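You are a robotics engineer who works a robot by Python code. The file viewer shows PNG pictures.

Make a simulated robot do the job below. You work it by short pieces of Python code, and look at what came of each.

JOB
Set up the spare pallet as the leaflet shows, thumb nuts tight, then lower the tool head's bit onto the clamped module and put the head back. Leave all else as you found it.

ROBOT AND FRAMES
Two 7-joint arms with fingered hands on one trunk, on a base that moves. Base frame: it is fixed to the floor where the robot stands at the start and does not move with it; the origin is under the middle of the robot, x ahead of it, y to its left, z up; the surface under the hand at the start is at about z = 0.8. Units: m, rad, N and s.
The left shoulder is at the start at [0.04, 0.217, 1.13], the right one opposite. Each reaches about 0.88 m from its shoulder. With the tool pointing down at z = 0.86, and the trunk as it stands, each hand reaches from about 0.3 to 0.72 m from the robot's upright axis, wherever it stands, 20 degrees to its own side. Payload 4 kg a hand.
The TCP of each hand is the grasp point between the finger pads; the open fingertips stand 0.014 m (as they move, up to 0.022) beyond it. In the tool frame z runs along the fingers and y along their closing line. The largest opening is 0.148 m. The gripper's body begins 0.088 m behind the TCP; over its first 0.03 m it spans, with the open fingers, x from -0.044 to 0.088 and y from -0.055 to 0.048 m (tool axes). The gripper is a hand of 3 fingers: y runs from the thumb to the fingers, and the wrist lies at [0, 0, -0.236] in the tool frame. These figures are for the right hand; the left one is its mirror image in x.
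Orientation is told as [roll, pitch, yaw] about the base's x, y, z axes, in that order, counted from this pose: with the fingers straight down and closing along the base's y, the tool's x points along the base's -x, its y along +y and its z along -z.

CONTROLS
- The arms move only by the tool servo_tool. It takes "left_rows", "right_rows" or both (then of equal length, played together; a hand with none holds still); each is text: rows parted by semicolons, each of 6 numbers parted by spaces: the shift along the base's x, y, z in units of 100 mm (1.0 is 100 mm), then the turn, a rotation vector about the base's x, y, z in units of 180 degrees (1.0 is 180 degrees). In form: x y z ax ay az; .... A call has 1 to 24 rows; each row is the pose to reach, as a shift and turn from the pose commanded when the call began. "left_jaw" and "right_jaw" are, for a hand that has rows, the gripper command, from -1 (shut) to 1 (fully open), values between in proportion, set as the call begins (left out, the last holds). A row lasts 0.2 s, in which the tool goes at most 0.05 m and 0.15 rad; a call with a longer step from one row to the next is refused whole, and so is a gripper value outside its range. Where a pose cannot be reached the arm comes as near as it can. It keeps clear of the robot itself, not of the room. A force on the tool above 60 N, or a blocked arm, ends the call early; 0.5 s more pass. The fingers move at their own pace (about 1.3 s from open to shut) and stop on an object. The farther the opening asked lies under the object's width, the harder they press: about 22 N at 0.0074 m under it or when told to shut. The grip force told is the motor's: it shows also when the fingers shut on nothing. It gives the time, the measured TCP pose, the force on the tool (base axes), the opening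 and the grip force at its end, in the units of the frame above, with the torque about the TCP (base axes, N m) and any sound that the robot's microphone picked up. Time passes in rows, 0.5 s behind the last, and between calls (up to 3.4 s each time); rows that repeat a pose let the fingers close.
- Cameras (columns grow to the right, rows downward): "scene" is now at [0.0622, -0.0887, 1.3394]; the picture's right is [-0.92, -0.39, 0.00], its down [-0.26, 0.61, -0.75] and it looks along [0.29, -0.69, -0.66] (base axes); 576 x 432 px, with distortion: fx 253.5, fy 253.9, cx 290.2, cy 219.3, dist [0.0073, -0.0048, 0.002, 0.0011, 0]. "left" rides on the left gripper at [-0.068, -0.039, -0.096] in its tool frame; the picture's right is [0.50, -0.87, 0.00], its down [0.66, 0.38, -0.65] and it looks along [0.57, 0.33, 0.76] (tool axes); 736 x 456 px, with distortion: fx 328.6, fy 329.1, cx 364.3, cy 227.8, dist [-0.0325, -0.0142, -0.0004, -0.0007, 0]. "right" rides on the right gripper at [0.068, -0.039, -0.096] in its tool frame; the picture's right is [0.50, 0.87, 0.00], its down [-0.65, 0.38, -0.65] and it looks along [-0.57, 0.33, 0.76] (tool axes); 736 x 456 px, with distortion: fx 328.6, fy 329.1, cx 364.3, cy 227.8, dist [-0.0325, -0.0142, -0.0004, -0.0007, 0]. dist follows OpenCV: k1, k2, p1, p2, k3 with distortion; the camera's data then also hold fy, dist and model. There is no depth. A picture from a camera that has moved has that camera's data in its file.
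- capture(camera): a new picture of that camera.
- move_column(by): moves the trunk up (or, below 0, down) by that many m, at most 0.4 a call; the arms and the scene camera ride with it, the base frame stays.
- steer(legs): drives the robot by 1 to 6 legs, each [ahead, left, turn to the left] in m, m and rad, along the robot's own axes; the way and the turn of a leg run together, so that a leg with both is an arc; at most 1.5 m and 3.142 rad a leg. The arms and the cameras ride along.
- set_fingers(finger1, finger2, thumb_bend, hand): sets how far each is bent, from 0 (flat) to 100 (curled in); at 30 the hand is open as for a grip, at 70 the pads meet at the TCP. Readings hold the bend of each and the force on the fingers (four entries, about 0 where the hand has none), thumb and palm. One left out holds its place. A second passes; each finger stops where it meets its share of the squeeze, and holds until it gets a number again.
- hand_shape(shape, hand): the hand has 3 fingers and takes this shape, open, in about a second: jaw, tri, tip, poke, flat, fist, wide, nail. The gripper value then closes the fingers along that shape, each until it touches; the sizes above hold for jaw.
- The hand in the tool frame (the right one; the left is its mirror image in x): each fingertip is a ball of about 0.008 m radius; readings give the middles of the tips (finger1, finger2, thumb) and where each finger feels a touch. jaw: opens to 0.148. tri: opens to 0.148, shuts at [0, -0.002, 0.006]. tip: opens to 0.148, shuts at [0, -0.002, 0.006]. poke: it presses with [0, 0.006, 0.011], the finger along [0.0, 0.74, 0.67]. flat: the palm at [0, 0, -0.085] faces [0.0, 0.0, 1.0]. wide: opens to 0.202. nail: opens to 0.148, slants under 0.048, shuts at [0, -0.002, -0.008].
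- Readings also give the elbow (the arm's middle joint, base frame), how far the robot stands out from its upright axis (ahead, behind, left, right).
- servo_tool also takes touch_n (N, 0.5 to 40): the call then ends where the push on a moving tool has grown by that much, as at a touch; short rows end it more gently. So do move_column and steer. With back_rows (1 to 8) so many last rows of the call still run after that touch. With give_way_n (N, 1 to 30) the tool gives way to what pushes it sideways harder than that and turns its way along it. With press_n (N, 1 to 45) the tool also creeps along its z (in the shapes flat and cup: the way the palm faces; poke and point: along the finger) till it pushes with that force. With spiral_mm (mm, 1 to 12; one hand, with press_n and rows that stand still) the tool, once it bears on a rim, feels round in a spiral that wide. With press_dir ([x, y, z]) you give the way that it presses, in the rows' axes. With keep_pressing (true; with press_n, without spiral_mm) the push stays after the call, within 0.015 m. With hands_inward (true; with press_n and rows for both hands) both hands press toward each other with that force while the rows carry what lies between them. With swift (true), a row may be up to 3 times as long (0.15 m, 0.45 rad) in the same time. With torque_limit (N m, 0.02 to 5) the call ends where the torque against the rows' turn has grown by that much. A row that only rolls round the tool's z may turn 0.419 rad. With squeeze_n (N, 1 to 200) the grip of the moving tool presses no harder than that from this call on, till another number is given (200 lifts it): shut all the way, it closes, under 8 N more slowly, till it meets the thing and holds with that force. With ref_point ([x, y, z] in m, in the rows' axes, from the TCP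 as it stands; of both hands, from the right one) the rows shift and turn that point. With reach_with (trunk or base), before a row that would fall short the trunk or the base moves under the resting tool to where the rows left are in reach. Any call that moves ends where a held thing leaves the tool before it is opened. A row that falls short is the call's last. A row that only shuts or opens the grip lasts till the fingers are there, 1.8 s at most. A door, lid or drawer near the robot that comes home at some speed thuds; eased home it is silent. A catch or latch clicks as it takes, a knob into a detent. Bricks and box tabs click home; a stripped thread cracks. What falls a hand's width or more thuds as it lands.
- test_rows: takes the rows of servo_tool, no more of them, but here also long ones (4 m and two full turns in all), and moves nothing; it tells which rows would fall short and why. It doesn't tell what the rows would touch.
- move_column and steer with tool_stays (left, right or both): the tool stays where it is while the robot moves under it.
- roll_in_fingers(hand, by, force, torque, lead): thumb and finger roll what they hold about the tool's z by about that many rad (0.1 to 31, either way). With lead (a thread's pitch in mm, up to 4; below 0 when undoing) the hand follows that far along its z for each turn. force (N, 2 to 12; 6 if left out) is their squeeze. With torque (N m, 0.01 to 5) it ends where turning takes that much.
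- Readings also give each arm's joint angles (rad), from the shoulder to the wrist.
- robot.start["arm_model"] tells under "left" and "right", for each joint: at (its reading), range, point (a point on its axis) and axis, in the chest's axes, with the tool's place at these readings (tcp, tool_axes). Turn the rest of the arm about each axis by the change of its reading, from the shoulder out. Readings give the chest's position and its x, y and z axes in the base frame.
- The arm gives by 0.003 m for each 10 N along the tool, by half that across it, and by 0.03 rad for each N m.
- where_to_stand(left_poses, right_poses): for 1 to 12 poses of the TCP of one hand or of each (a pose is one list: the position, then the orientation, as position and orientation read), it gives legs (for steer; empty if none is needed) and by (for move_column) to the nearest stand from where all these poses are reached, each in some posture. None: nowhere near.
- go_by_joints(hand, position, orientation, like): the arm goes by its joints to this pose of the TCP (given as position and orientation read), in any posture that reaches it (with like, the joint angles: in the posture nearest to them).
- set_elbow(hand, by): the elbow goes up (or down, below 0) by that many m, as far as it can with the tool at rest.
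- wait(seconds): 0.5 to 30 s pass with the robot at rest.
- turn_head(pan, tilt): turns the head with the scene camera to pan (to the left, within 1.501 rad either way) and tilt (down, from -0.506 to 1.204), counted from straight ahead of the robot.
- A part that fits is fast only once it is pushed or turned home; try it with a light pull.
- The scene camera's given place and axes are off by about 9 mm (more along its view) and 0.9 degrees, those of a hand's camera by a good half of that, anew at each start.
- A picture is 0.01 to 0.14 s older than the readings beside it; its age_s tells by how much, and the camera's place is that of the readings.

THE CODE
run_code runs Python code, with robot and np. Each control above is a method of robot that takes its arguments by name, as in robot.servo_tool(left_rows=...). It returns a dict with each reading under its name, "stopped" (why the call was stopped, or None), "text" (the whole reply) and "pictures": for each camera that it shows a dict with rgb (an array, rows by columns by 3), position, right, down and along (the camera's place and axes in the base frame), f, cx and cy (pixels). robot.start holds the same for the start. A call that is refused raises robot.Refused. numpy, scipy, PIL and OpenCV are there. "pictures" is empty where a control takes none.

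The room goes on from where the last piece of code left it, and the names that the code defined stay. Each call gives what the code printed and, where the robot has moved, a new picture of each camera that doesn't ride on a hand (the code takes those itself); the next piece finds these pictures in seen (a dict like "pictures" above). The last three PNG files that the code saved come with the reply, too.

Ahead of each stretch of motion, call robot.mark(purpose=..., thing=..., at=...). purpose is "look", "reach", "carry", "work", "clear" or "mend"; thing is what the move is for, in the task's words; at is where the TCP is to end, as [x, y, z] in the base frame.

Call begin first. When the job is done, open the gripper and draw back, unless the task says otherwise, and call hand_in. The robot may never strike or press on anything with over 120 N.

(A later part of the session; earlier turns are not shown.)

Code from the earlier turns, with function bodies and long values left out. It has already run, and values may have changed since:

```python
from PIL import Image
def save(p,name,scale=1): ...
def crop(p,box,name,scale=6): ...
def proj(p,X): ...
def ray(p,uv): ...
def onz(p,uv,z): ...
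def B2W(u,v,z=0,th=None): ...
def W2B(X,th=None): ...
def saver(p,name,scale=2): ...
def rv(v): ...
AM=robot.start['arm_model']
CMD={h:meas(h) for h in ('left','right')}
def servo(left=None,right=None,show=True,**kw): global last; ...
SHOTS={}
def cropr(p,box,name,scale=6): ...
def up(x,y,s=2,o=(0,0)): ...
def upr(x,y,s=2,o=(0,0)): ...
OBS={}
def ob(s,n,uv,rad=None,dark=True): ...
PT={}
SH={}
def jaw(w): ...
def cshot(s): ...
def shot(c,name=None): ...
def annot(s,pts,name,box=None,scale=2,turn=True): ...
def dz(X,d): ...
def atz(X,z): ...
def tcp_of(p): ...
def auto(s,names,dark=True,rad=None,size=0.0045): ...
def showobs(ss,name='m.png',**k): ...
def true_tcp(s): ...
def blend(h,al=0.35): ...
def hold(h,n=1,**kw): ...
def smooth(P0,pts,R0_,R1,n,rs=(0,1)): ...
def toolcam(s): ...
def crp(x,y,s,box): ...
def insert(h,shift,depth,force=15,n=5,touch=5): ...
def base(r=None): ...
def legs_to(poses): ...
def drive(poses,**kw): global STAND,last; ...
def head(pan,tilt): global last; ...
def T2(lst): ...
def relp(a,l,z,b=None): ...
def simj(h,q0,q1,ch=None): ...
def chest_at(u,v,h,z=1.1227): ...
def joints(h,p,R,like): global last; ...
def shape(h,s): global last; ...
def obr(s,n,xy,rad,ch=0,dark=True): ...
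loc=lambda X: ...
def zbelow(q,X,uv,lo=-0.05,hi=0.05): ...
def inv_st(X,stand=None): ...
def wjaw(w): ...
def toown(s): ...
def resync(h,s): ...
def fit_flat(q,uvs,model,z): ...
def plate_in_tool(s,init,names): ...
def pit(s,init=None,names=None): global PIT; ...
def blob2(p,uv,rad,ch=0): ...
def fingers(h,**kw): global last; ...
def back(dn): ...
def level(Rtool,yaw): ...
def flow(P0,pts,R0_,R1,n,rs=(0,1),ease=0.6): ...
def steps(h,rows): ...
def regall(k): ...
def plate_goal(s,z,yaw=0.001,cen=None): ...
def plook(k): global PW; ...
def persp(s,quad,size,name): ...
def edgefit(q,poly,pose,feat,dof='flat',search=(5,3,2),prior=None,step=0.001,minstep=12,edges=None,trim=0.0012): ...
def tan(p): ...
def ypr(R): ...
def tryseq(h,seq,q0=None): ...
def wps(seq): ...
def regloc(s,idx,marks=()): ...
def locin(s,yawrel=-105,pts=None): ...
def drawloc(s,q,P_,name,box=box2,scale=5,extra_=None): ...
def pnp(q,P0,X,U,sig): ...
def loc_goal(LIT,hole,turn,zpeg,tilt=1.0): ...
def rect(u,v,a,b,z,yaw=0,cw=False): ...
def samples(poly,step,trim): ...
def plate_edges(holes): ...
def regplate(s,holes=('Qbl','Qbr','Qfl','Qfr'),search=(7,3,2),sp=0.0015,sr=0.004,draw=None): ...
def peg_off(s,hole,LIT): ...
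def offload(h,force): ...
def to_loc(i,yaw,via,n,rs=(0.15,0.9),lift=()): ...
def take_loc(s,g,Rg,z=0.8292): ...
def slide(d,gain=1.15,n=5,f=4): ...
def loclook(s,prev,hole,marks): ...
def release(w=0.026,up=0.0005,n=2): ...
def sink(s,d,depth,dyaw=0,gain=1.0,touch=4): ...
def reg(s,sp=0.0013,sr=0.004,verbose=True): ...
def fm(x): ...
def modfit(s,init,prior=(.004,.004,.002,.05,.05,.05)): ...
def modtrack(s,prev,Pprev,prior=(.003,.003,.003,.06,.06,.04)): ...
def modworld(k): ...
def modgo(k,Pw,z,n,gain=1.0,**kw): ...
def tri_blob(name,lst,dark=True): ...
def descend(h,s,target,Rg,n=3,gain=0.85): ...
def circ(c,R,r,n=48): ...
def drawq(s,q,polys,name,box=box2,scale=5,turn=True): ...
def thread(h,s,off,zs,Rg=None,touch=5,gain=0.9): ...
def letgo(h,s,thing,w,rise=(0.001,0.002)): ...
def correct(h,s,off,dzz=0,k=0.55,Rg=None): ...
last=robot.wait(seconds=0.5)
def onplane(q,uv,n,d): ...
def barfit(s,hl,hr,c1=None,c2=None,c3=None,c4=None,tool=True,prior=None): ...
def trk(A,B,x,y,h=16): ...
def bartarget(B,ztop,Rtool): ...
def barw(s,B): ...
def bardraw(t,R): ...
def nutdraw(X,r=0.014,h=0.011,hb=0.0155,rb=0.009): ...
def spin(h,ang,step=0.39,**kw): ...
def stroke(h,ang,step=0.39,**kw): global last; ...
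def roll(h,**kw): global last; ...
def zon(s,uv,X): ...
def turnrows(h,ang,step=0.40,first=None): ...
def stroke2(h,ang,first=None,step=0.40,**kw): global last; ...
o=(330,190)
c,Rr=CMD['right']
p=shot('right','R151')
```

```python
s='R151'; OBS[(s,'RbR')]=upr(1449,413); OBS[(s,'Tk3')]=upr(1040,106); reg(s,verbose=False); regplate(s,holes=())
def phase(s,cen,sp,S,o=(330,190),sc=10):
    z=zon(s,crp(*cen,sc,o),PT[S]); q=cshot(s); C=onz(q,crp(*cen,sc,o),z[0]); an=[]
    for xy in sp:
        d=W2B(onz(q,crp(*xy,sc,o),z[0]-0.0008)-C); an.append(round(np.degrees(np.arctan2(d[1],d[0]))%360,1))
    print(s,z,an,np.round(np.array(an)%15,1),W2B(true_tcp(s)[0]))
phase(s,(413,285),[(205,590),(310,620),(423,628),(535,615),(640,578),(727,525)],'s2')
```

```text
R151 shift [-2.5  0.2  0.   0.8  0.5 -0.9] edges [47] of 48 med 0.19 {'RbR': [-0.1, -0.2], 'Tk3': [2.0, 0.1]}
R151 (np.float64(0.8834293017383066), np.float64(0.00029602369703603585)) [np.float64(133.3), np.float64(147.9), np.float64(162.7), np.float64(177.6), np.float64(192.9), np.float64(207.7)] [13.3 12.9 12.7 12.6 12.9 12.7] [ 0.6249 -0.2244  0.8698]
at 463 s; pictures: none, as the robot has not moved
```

```python
N1g=B2W(0.93,0.15,0.815)
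items=[]
for s in SHOTS:
    if s[0] in 'LR':
        q=cshot(s); uv=proj(q,N1g)[0]
        if 10<uv[0]<726 and 10<uv[1]<446: items.append((s,np.round(uv),round(np.linalg.norm(q['position']-N1g),2),s in SH))
print(items)
cropr(SHOTS['L124'],(0,0,260,360),'a.png',4)
```

```text
[('R0', array([296., 427.]), np.float64(0.69), True), ('R6', array([557., 441.]), np.float64(0.89), True), ('L7', array([683.,  84.]), np.float64(0.52), False), ('L8', array([507., 185.]), np.float64(0.44), True), ('L9', array([468., 363.]), np.float64(0.5), True), ('L10', array([496., 424.]), np.float64(0.48), True), ('L13', array([492., 412.]), np.float64(0.49), True), ('L19', array([612., 401.]), np.float64(0.48), True), ('L20', array([625., 427.]), np.float64(0.47), False), ('L24', array([705., 243.]), np.float64(0.49), False), ('L116', array([685., 270.]), np.float64(0.42), True), ('L118', array([685., 270.]), np.float64(0.42), True), ('L119', array([686., 271.]), np.float64(0.42), False), ('L120', array([687., 270.]), np.float64(0.42), False), ('L121', array([685., 270.]), np.float64(0.42), True), ('L122', array([685., 269.]), np.float64(0.42), True), ('L123', array([686., 270.]), np.float64(0.42), False), ('L124', array([686., 270.]), np.float64(0.42), False), ('L125', array([685., 270.]), np.float64(0.42), False), ('L136', array([685., 269.]), np.float64(0.42), True), ('L137', array([684., 269.]), np.float64(0.42), False), ('L138', array([685., 269.]), np.float64(0.42), False), ('L139', array([685., 269.]), np.float64(0.42), False), ('L142', array([685., 269.]), np.float64(0.42), True), ('L143', array([685., 270.]), np.float64(0.42), False), ('L144', array([685., 269.]), np.float64(0.42), False), ('R145', array([628., 399.]), np.float64(0.55), True), ('L145', array([684., 269.]), np.float64(0.42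), False), ('R146', array([628., 398.]), np.float64(0.55), True), ('L146', array([685., 270.]), np.float64(0.42), True), ('R147', array([632., 401.]), np.float64(0.55), True), ('L147', array([685., 269.]), np.float64(0.42), False), ('R148', array([ 56., 394.]), np.float64(0.55), True), ('L148', array([684., 269.]), np.float64(0.42), False), ('R149', array([542., 425.]), np.float64(0.56), True)]
at 463 s; pictures: a.png
```

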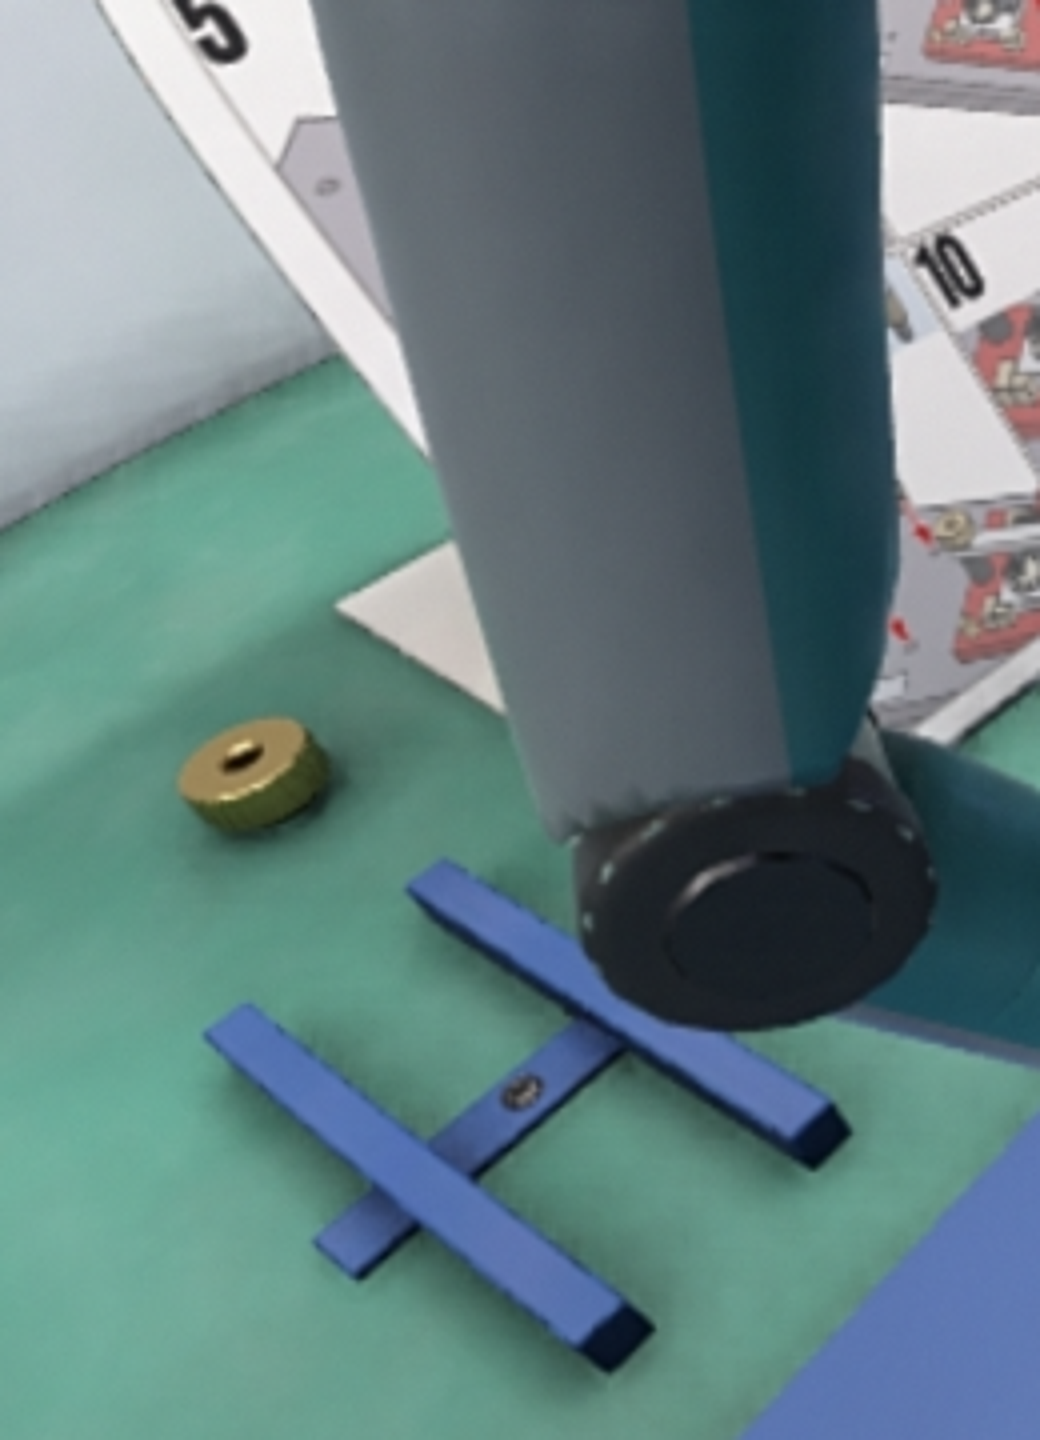

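```python
s='L124'; SH[s]=SH['L122'].copy(); OBS[(s,'Hs')]=upr(521,1091,4); OBS[(s,'LfR')]=upr(1060,657); ob(s,'T0',upr(551,628),None); ob(s,'T1',upr(446,757),None); ob(s,'C',upr(940,404),6); ob(s,'D',upr(973,343),6)
reg(s); regplate(s,holes=()); q=cshot(s)
N1=onz(q,upr(243,755,4),0.8154); print('N1',W2B(N1)); PT['N1']=N1
for nm,uv,z in [('foot corner',upr(334,605,4),0.802),('foot edge',upr(500,712,4),0.802),('foot back',upr(452,541,4),0.802),('H1',upr(425,875,4),0.812),('H2',upr(228,1020,4),0.812),('H3',upr(815,1120,4),0.812),('H4',upr(612,1325,4),0.812)]:
    print(nm,W2B(onz(q,uv,z)))
# leaflet corners from scene pictures
for s in ['S6','S125']: print(s,s in SH,W2B(cshot(s)['position']))
TL,e=T2([('S6',up(187,395,2.5)),('S125',up(30,192,6,(55,125)))]); print('TL',W2B(TL),e)
q=cshot('S125'); print('BL',W2B(onz(q,up(288,955,6,(55,125)),0.801)),'BR',W2B(onz(q,up(1303,722,6,(55,125)),0.801)))
for z in (1.03,1.05,1.07): print(z,W2B(onz(q,up(30,192,6,(55,125)),z)),W2B(onz(q,up(1186,47,6,(55,125)),z)))
q=cshot('L124')
# left edge of the leaflet as seen by the left camera, cut with planes v=const
for uv in [upr(97,2,4),upr(430,462,4)]:
    d=ray(q,uv); P0=W2B(q['position']); dB=W2B(d)
    print([np.round(P0+dB*(v-P0[1])/dB[1],3) for v in (0.08,0.09,0.10,0.11)])
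```

```text
L124 shift [ 0.8  0.1 -0.2 -0.9  1.4  1.5] res {'Hs': [-0.2, 0.0], 'LfR': [-0.2, -0.4], 'T0': [-41.9, 51.1], 'T1': [-52.6, 64.7], 'C': [0.3, 0.2], 'D': [0.3, 0.2]} tcp [0.5997 0.125  0.9142]
L124 shift [ 1.   0.3  0.1 -1.1  2.9  0.3] edges [54] of 55 med 0.19 {'Hs': [-0.2, -0.1], 'LfR': [-0.1, -0.4], 'T0': [-42.0, 50.9], 'T1': [-52.8, 64.5], 'C': [0.5, -0.0], 'D': [0.6, -0.1]}
N1 [0.9126 0.1477 0.8154]
foot corner [0.9779 0.0978 0.802 ]
foot edge [0.892  0.1016 0.802 ]
foot back [0.9763 0.0625 0.802 ]
H1 [0.8418 0.1465 0.812 ]
H2 [0.8413 0.1898 0.812 ]
H3 [0.723  0.1458 0.812 ]
H4 [0.7219 0.1891 0.812 ]
S6 True [ 0.2939 -0.1728  1.326 ]
S125 False [ 0.2965 -0.2046  1.3216]
TL [0.8968 0.0818 1.0812] [array([-0. , -0.1]), array([0. , 0.1])]
BL [0.7893 0.1083 0.801 ] BR [ 0.7718 -0.3142  0.801 ]
1.03 [1.0255 0.1431 1.03  ] [ 1.0024 -0.3365  1.03  ]
1.05 [0.9755 0.1192 1.05  ] [ 0.954  -0.3275  1.05  ]
1.07 [0.9255 0.0954 1.07  ] [ 0.9056 -0.3184  1.07  ]
[array([0.956, 0.08 , 0.954]), array([0.922, 0.09 , 0.959]), array([0.888, 0.1  , 0.964]), array([0.853, 0.11 , 0.968])]
[array([0.906, 0.08 , 0.856]), array([0.876, 0.09 , 0.869]), array([0.846, 0.1  , 0.882]), array([0.816, 0.11 , 0.895])]
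at 463 s; pictures: none, as the robot has not moved
```

```python
for s in ['S0','S1','S2','S5','S6','S8','S9','S17','S24','S25','S26','S38','S50','S58']:
    if s in SHOTS:
        q=cshot(s); print(s,s in SH,np.round(W2B(q['position']),3),np.round(proj(q,B2W(0.92,0.097,1.07))[0]))
def wristrings(s,h,r_=None):
    p=SHOTS[s]; return p.keys()
print(SHOTS['S6'].keys())
```

```text
S0 True [ 0.097 -0.067  1.324] [-28. 154.]
S1 True [ 0.131 -0.012  1.331] [221. 130.]
S2 False [0.09  0.104 1.348] [646. 232.]
S5 False [ 0.256 -0.025  1.366] [572. 285.]
S6 True [ 0.294 -0.173  1.326] [ 72. 159.]
S8 False [ 0.294 -0.172  1.326] [ 72. 159.]
S9 True [ 0.293 -0.17   1.326] [ 73. 159.]
S17 False [ 0.294 -0.174  1.325] [ 71. 158.]
S24 False [ 0.293 -0.171  1.32 ] [ 71. 156.]
S25 True [ 0.535 -1.123  1.331] [132. 117.]
S26 True [ 0.578 -1.049  1.325] [205.  81.]
S38 False [ 0.37  -1.015  1.325] [ 36. 101.]
S50 False [ 0.249 -0.831  1.325] [-10000. -10000.]
S58 False [ 0.296 -0.207  1.33 ] [ 60. 162.]
dict_keys(['position', 'right', 'down', 'along', 'f', 'cx', 'cy', 'fy', 'dist', 'model', 'age_s', 'rgb', 'cam', 'stand'])
at 463 s; pictures: none, as the robot has not moved
```

```python
montage_items=[]
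ims=[]
for s in ['S1','S6','S25','S26']:
    q=cshot(s); uv=proj(q,B2W(0.91,0.09,1.075))[0]; x0,y0=int(uv[0])-25,int(uv[1])-25
    im=Image.fromarray(q['rgb']).crop((x0,y0,x0+50,y0+50)).resize((400,400),Image.BICUBIC); ims.append(np.array(im)); print(s,x0,y0)
Image.fromarray(np.hstack(ims)).save('a.png')
# wrist rings in S6 (left hand)
Lp=SHOTS['L6']; a,Ra=tcp_of(Lp); print(W2B(a))
d={}
for h,rr in [(0.11,0.055),(0.17,0.04),(0.236,0.055),(0.28,0.055)]:
    d['r%d'%(h*1000)]=circ(a-Ra[:,2]*h,Ra,rr)
annot('S6',d,'b.png',(0,0,300,320),4,turn=False)
```

```text
S1 197 103
S6 48 133
S25 104 91
S26 177 55
[ 0.6226 -0.1437  1.0183]
at 463 s; pictures: a.png, b.png
```

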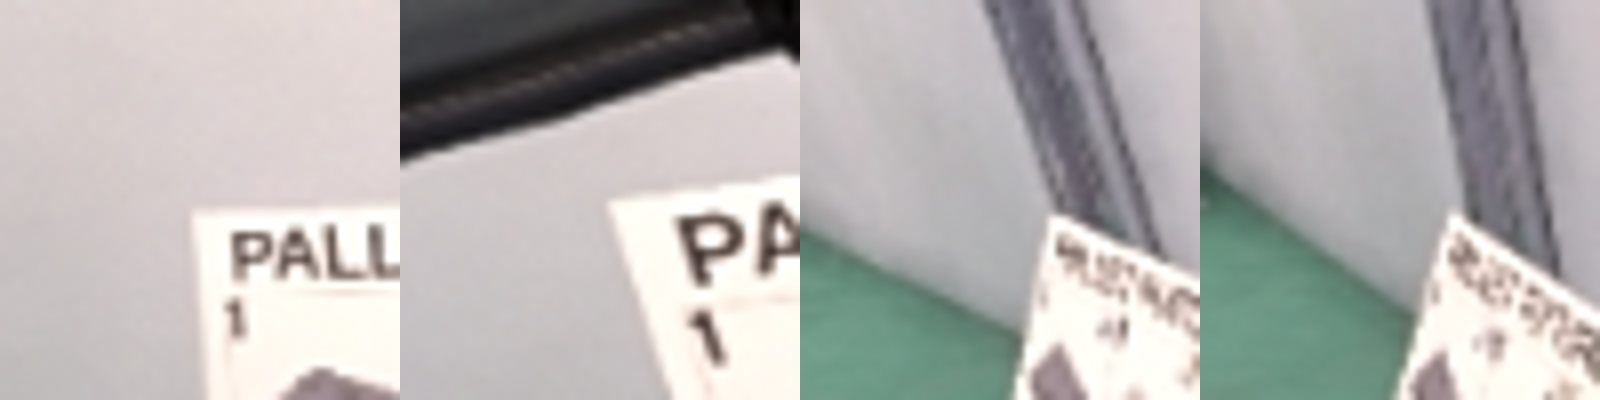

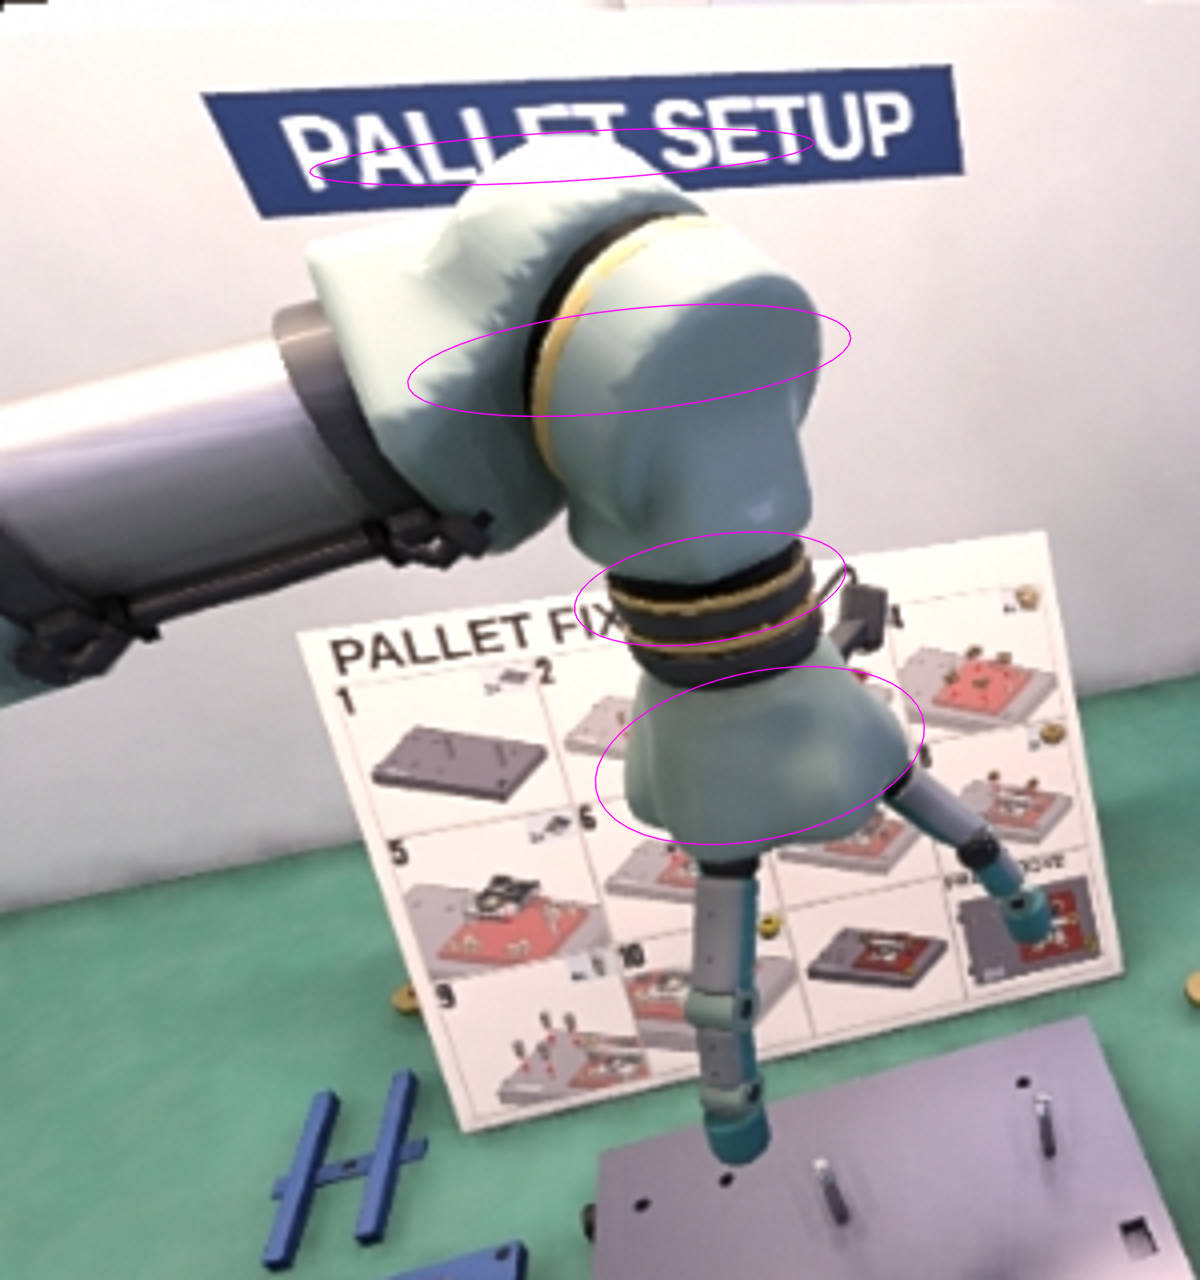

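```python
TL,e=T2([('S1',up(192,212,8,(197,103))),('S6',up(207,201,8,(48,133))),('S25',up(253,213,8,(104,91))),('S26',up(252,212,8,(177,55)))]); print(W2B(TL),e)
q=cshot('S6'); BLc=onz(q,up(465,1132,4),0.801); BRc=onz(q,up(1123,973,4),0.801); print(W2B(BLc),W2B(BRc))
TRc=TL+BRc-BLc; print(W2B(TRc),proj(q,TRc),up(1045,532,4))
LEAF=np.array([BLc+(TL-BLc)*a+(BRc-BLc)*b for a in np.linspace(0,1,60) for b in np.linspace(0,1,85)])
print(np.round(proj(cshot('L124'),[BLc+(TL-BLc)*a for a in (0.25,0.4,0.55)]),0), upr(97,2,4),upr(430,462,4))
print(AM['left']['range'])
print(last['left_joint angles'],base())
```

```text
[0.9327 0.0989 1.0674] [array([0., 0.]), array([-0.2, -0.3]), array([0.1, 0. ]), array([-0.1,  0.1])]
[0.7891 0.1065 0.801 ] [ 0.7724 -0.3151  0.801 ]
[ 0.916  -0.3227  1.0674] [[261.93   131.8848]] [260.875 132.625]
[[608. 313.]
 [652. 370.]
 [695. 430.]] [711.125 454.875] [627.875 339.875]
[[-1.15192, 2.96706], [-0.40143, 2.56563], [-2.56563, 2.56563], [0.03491, 2.51327], [-2.86234, 2.86234], [-2.86234, 2.86234], [-3.00197, 3.00197]]
[1.723, 1.014, -1.66, 2.053, -2.091, 1.902, 1.461] [ 0.1717 -0.1636  0.001 ]
at 463 s; pictures: none, as the robot has not moved
```

```python
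bx=B2W(*base()[:2],0)
for s,pts in [('L124',[(1200,850),(1228,700),(1245,470),(1290,405),(1365,305),(1415,250),(1460,190)]),('R148',[(205,585),(390,370),(400,150),(380,10),(100,710),(0,850)])]:
    q=cshot(s)
    for xy in pts:
        d=ray(q,upr(*xy)); t=np.dot((bx-q['position'])[:2],d[:2])/np.dot(d[:2],d[:2]); P_=q['position']+t*d
        print(s,xy,'r=%.3f z=%.3f'%(np.linalg.norm((P_-bx)[:2]),P_[2]))
save(SHOTS['S1'],'a.png',2); save(SHOTS['S0'],'b.png',2)
```

```text
L124 (1200, 850) r=0.014 z=0.199
L124 (1228, 700) r=0.117 z=0.404
L124 (1245, 470) r=0.233 z=0.653
L124 (1290, 405) r=0.238 z=0.717
L124 (1365, 305) r=0.241 z=0.797
L124 (1415, 250) r=0.237 z=0.835
L124 (1460, 190) r=0.236 z=0.871
R148 (205, 585) r=0.037 z=0.537
R148 (390, 370) r=0.228 z=0.661
R148 (400, 150) r=0.287 z=0.816
R148 (380, 10) r=0.300 z=0.883
R148 (100, 710) r=0.068 z=0.527
R148 (0, 850) r=0.171 z=0.560
at 463 s; pictures: a.png, b.png
```

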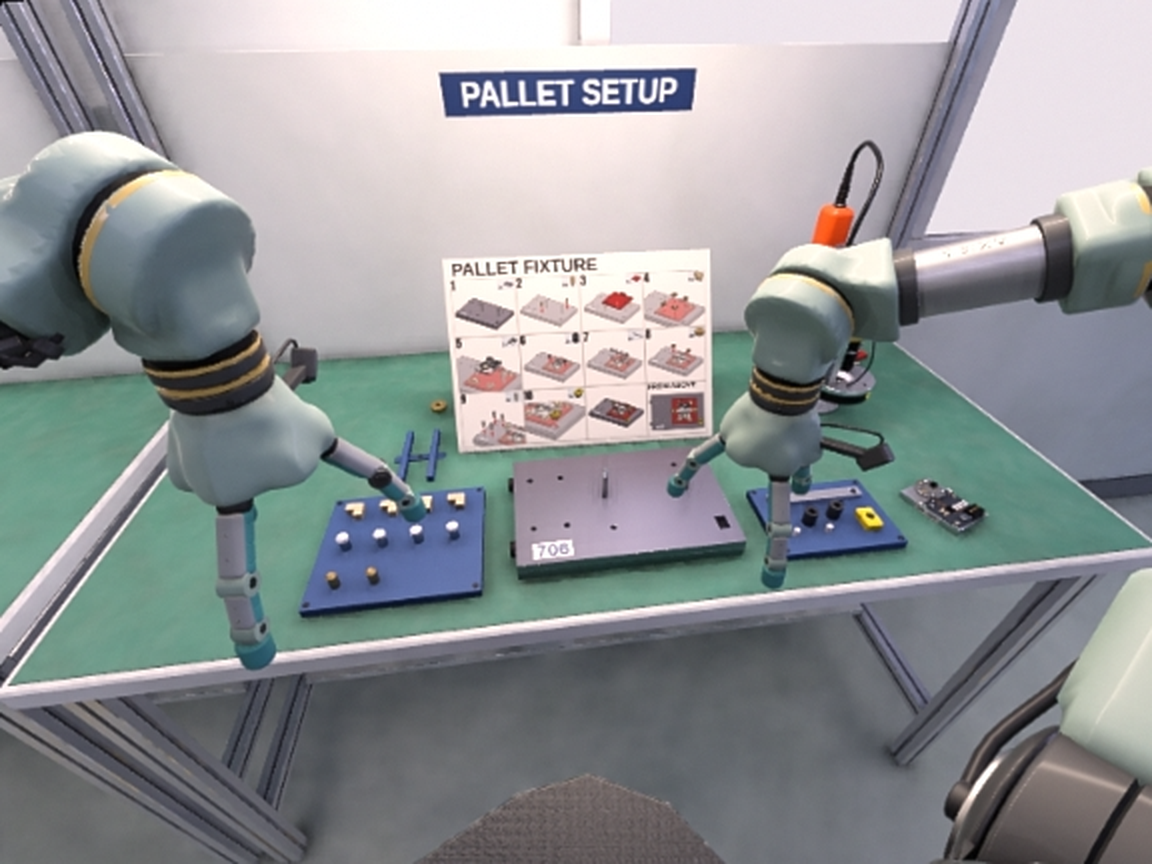

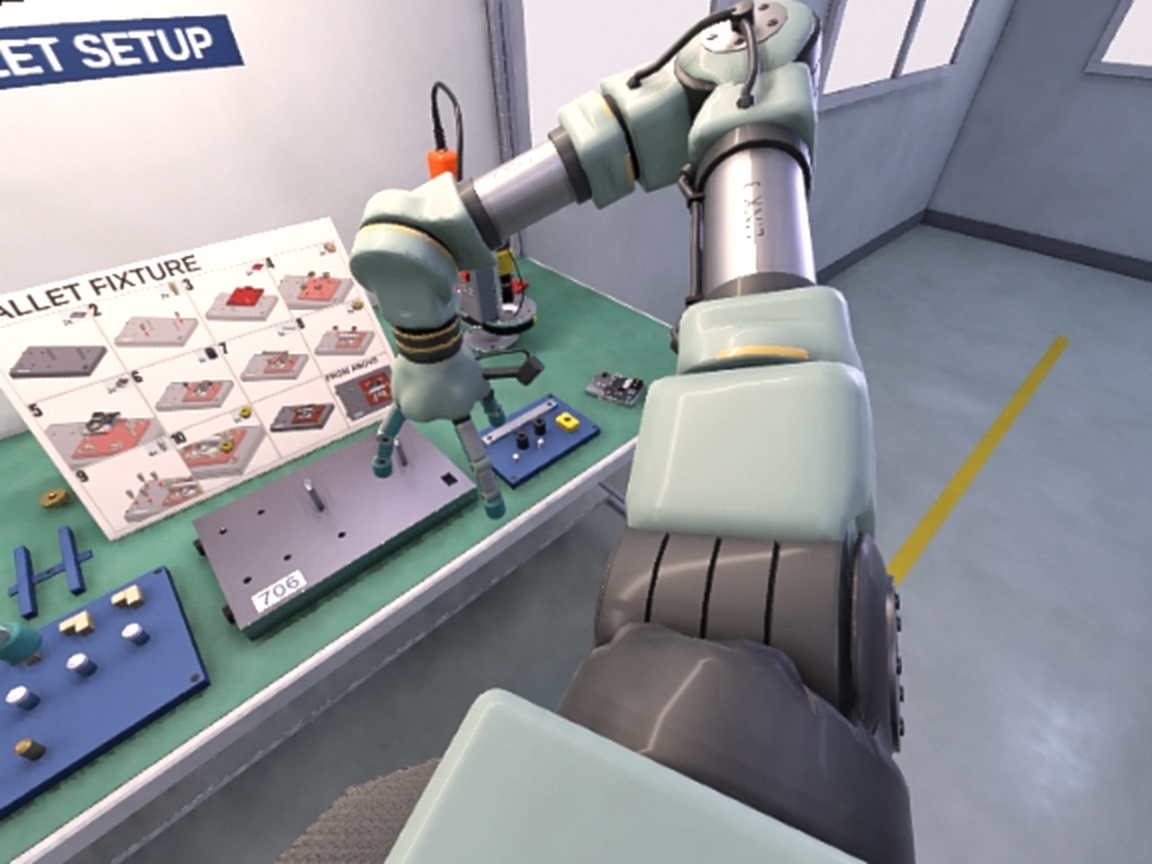

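```python
b=base()
for s,pts in [('L124',[(1245,470),(1290,405),(1365,305),(1415,250),(1460,190)]),('R148',[(390,370)])]:
    q=cshot(s)
    for xy in pts:
        d=W2B(ray(q,upr(*xy))); P0=W2B(q['position']); t=(b[1]-P0[1])/d[1]; print(s,xy,'dir %.0f'%np.degrees(np.arctan2(d[1],d[0])),np.round(P0+t*d,3))
cands=[]
for s in SHOTS:
    if s[0] in 'LR' and SHOTS[s]['stand']==6:
        q=cshot(s); uv=proj(q,B2W(b[0]+0.237,b[1],0.80))[0]
        if 30<uv[0]<700 and 30<uv[1]<420: cands.append((s,np.round(W2B(q['position']),2).tolist(),np.round(uv).tolist()))
print(cands)
```

```text
L124 (1245, 470) dir -111 [ 0.422 -0.164  0.72 ]
L124 (1290, 405) dir -111 [ 0.426 -0.164  0.772]
L124 (1365, 305) dir -110 [ 0.428 -0.164  0.837]
L124 (1415, 250) dir -111 [ 0.425 -0.164  0.868]
L124 (1460, 190) dir -111 [ 0.425 -0.164  0.897]
R148 (390, 370) dir 136 [ 0.501 -0.164  0.83 ]
[('L58', [0.57, 0.19, 1.01], [104.0, 294.0]), ('R66', [0.66, -0.23, 1.01], [642.0, 285.0]), ('L66', [0.57, 0.19, 1.01], [104.0, 295.0]), ('R67', [0.66, -0.23, 0.99], [646.0, 298.0]), ('L67', [0.57, 0.19, 1.01], [104.0, 295.0]), ('R68', [0.66, -0.23, 0.98], [654.0, 309.0]), ('L68', [0.57, 0.19, 1.01], [104.0, 295.0]), ('R69', [0.66, -0.23, 0.95], [674.0, 342.0]), ('L69', [0.57, 0.19, 1.01], [104.0, 295.0]), ('R70', [0.66, -0.23, 0.94], [680.0, 349.0]), ('L70', [0.57, 0.19, 1.01], [104.0, 295.0]), ('R71', [0.61, -0.49, 1.01], [375.0, 351.0]), ('L71', [0.68, 0.17, 0.94], [211.0, 409.0]), ('L74', [0.68, 0.17, 0.96], [216.0, 392.0]), ('R75', [0.61, -0.49, 1.01], [375.0, 350.0]), ('R84', [0.61, -0.49, 1.01], [375.0, 351.0]), ('R86', [0.61, -0.49, 1.01], [375.0, 351.0]), ('L86', [0.65, -0.22, 0.96], [372.0, 324.0]), ('L87', [0.65, -0.22, 0.96], [370.0, 327.0]), ('L88', [0.65, -0.22, 0.96], [371.0, 329.0]), ('L89', [0.65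, -0.22, 0.96], [372.0, 329.0]), ('R89', [0.61, -0.49, 1.01], [374.0, 350.0]), ('L90', [0.65, -0.22, 0.96], [371.0, 329.0]), ('R90', [0.61, -0.49, 1.01], [375.0, 351.0]), ('L91', [0.65, -0.22, 0.95], [372.0, 334.0]), ('R91', [0.61, -0.49, 1.01], [375.0, 351.0]), ('R92', [0.61, -0.49, 1.01], [375.0, 350.0]), ('R94', [0.61, -0.49, 1.01], [376.0, 352.0]), ('L94', [0.73, -0.07, 0.96], [197.0, 346.0]), ('L95', [0.73, -0.07, 0.95], [193.0, 361.0]), ('R96', [0.61, -0.49, 1.01], [377.0, 350.0]), ('R98', [0.61, -0.49, 1.01], [375.0, 350.0]), ('R99', [0.61, -0.49, 1.01], [375.0, 350.0]), ('R100', [0.61, -0.49, 1.01], [375.0, 351.0]), ('L101', [0.58, 0.15, 1.01], [124.0, 282.0]), ('L109', [0.58, 0.15, 1.01], [123.0, 284.0]), ('L110', [0.58, 0.15, 1.01], [123.0, 284.0]), ('L111', [0.58, 0.15, 1.01], [123.0, 284.0]), ('L112', [0.58, 0.15, 1.01], [123.0, 284.0]), ('L113', [0.58, 0.15, 1.01], [123.0, 284.0]), ('L114', [0.58, 0.15, 1.01], [123.0, 284.0]), ('L115', [0.58, 0.15, 1.01], [123.0, 284.0]), ('L116', [0.56, 0.19, 1.01], [54.0, 267.0]), ('L118', [0.56, 0.19, 1.01], [55.0, 267.0]), ('L119', [0.56, 0.19, 1.01], [57.0, 267.0]), ('L120', [0.56, 0.19, 1.01], [57.0, 267.0]), ('L121', [0.56, 0.19, 1.01], [54.0, 267.0]), ('L122', [0.56, 0.19, 1.01], [54.0, 267.0]), ('L123', [0.56, 0.19, 1.01], [56.0, 267.0]), ('L124', [0.56, 0.2, 1.01], [56.0, 266.0]), ('L125', [0.56, 0.19, 1.01], [54.0, 267.0]), ('L136', [0.56, 0.19, 1.01], [55.0, 267.0]), ('L137', [0.56, 0.19, 1.01], [55.0, 266.0]), ('L138', [0.56, 0.19, 1.01], [55.0, 266.0]), ('L139', [0.56, 0.19, 1.01], [55.0, 266.0]), ('L142', [0.56, 0.19, 1.01], [54.0, 267.0]), ('L143', [0.56, 0.19, 1.01], [55.0, 266.0]), ('L144', [0.56, 0.19, 1.01], [55.0, 266.0]), ('L145', [0.56, 0.2, 1.01], [55.0, 266.0]), ('L146', [0.56, 0.19, 1.01], [55.0, 267.0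]), ('L147', [0.56, 0.19, 1.01], [55.0, 266.0]), ('R148', [0.64, -0.3, 0.97], [632.0, 252.0]), ('L148', [0.56, 0.19, 1.01], [55.0, 266.0])]
at 463 s; pictures: none, as the robot has not moved
```

```python
bx=B2W(b[0],b[1],0)
for s,nm in [('R71','a.png'),('L58','b.png'),('L86','c.png')]:
    d={}
    for z in (0.7,0.8,0.9): 
        c_=circ(atz(bx,z),np.eye(3),0.237,96); uv=proj(cshot(s),c_); d['z%d'%(z*100)]=c_[(uv[:,0]>-5000)&(np.array([W2B(x)[0] for x in c_])>b[0]+0.05)]
    annot(s,d,nm,None,2)
```

```text
at 463 s; pictures: a.png, b.png, c.png
```

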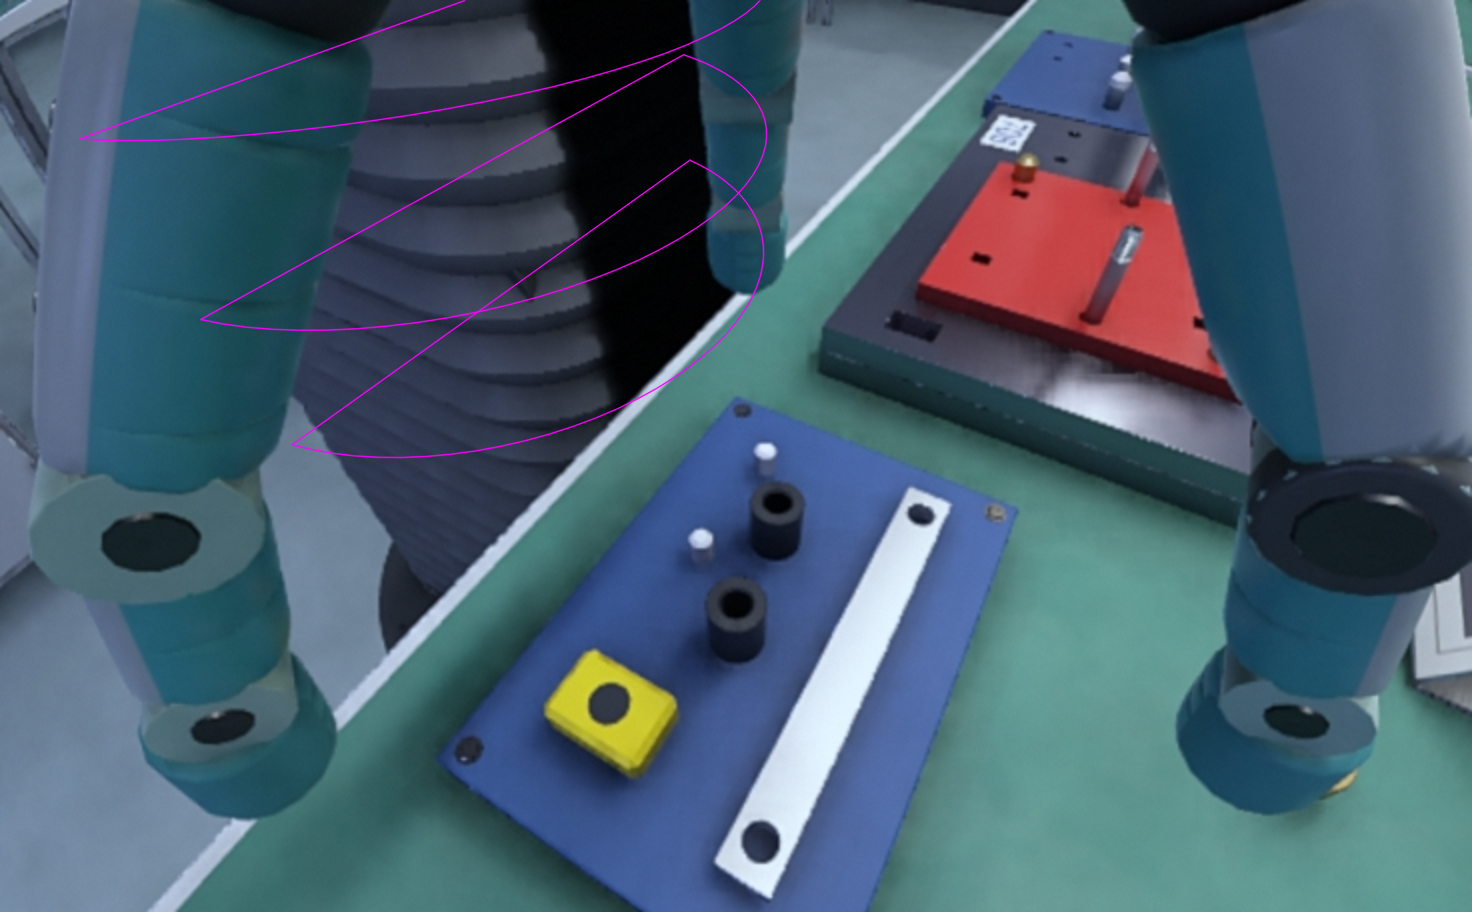

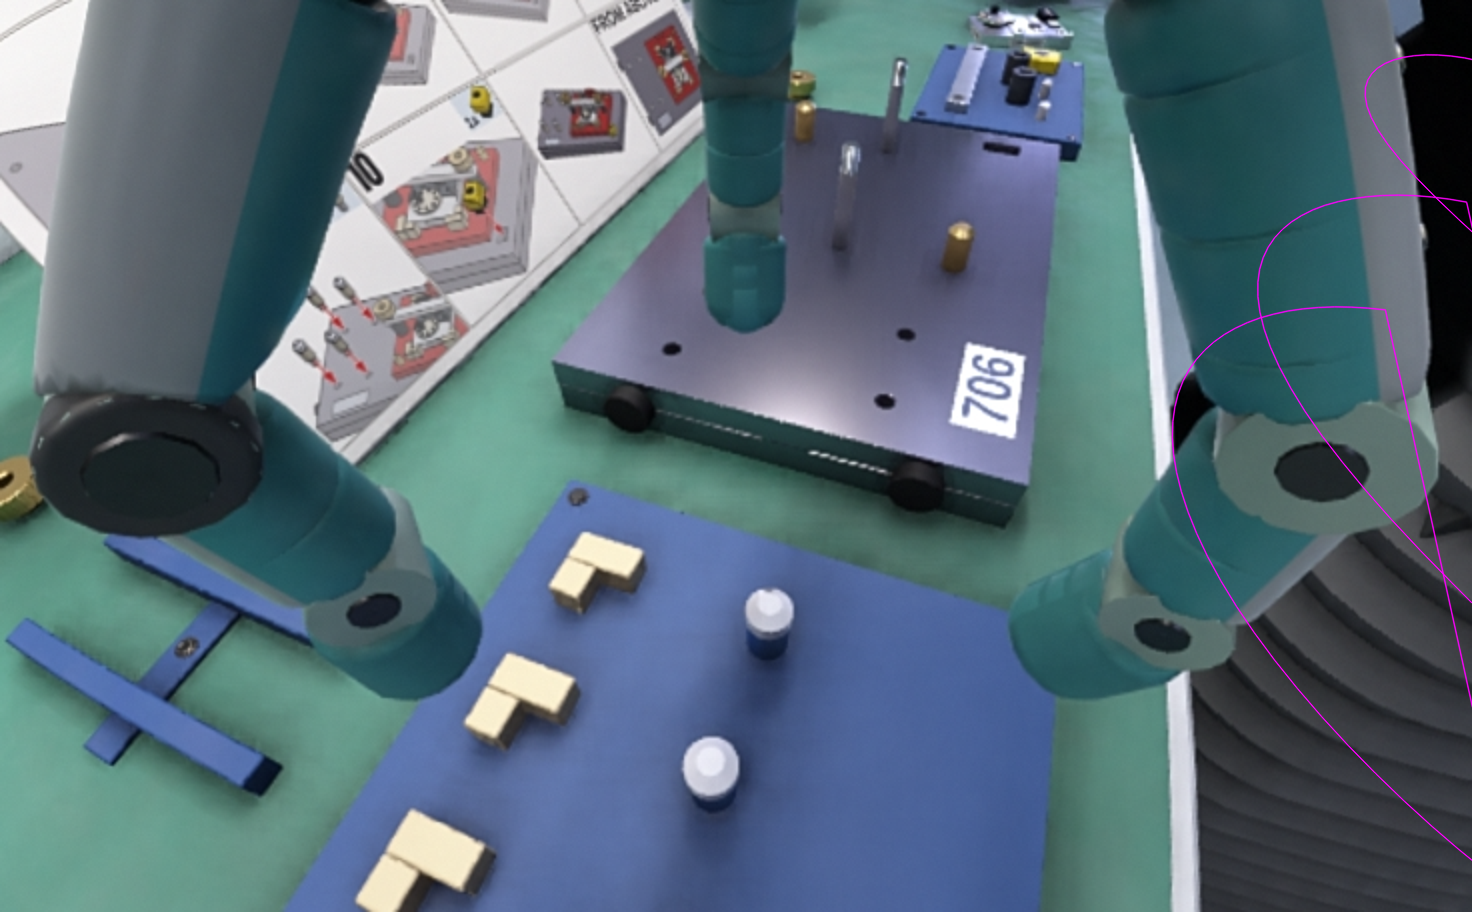

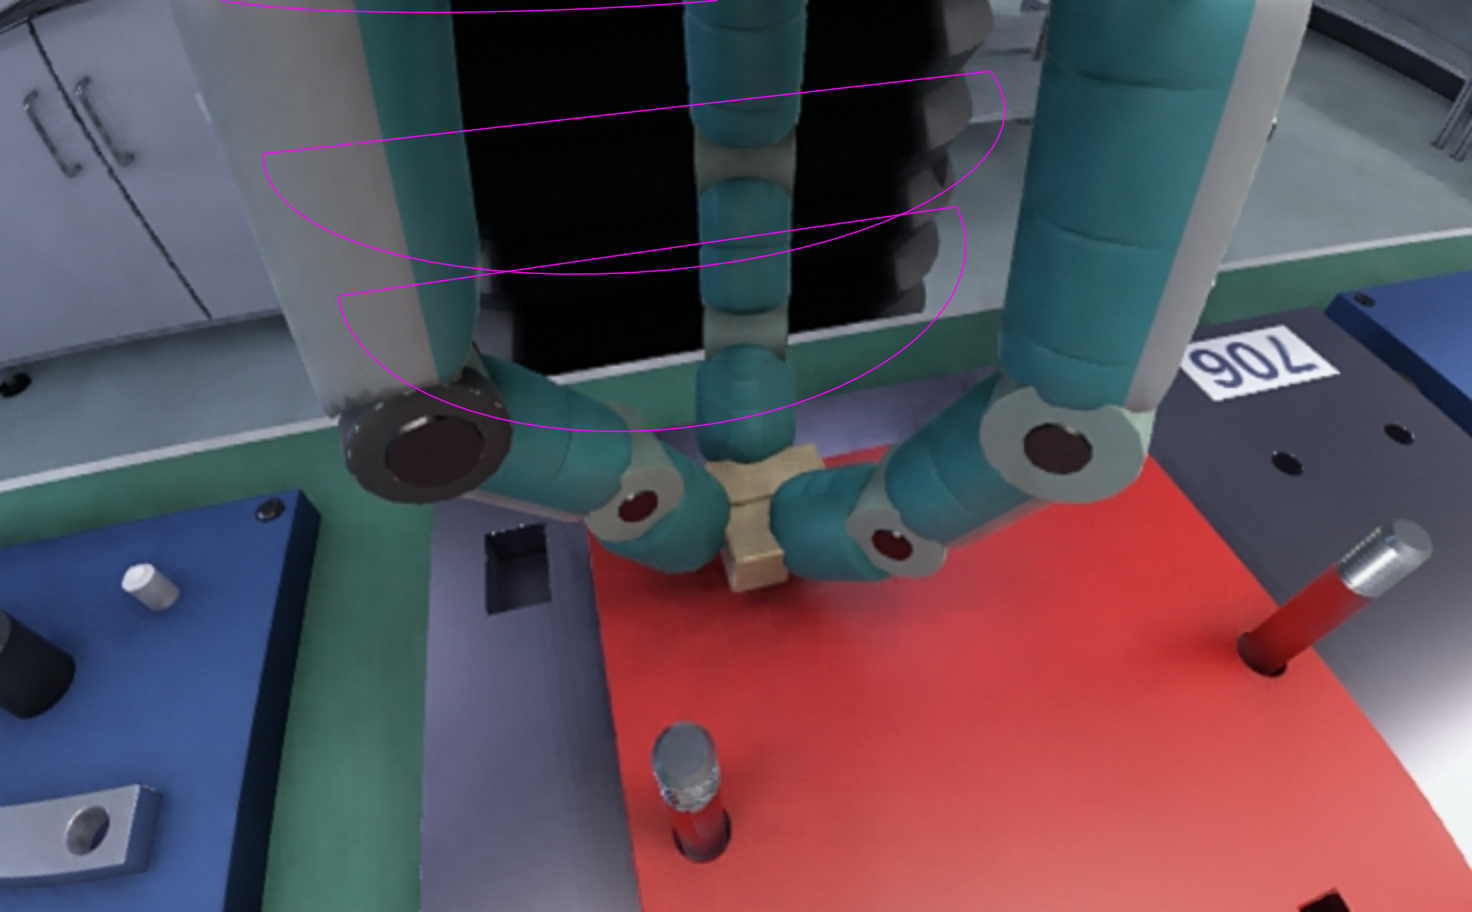

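```python
HC=B2W(0.858,-0.525,1.0)
def headcrop(s,scale=None,zr=(0.79,1.23)):
    q=cshot(s); P_=np.array([B2W(0.858+du,-0.525+dv,z) for du in (-0.13,0.13) for dv in (-0.09,0.09) for z in zr]); uv=proj(q,P_); uv=uv[uv[:,0]>-5000]
    H,W=q['rgb'].shape[:2]; x0,y0=np.clip(uv.min(0),0,[W,H]).astype(int); x1,y1=np.clip(uv.max(0),0,[W,H]).astype(int); return (x0,y0,x1,y1)
for s,nm in [('S6','a.png'),('S25','b.png'),('S26','c.png')]:
    bx_=headcrop(s); sc=min(1400/(bx_[3]-bx_[1]),1400/(bx_[2]-bx_[0])); sc=int(sc); print(s,bx_,sc,W2B(cshot(s)['position'])); crop(SHOTS[s],bx_,nm,sc)
```

```text
S6 (np.int64(293), np.int64(44), np.int64(429), np.int64(245)) 6 [ 0.2939 -0.1728  1.326 ]
S25 (np.int64(112), np.int64(83), np.int64(268), np.int64(277)) 7 [ 0.5348 -1.1226  1.3308]
S26 (np.int64(184), np.int64(48), np.int64(341), np.int64(259)) 6 [ 0.5781 -1.0494  1.3253]
at 463 s; pictures: a.png, b.png, c.png
```

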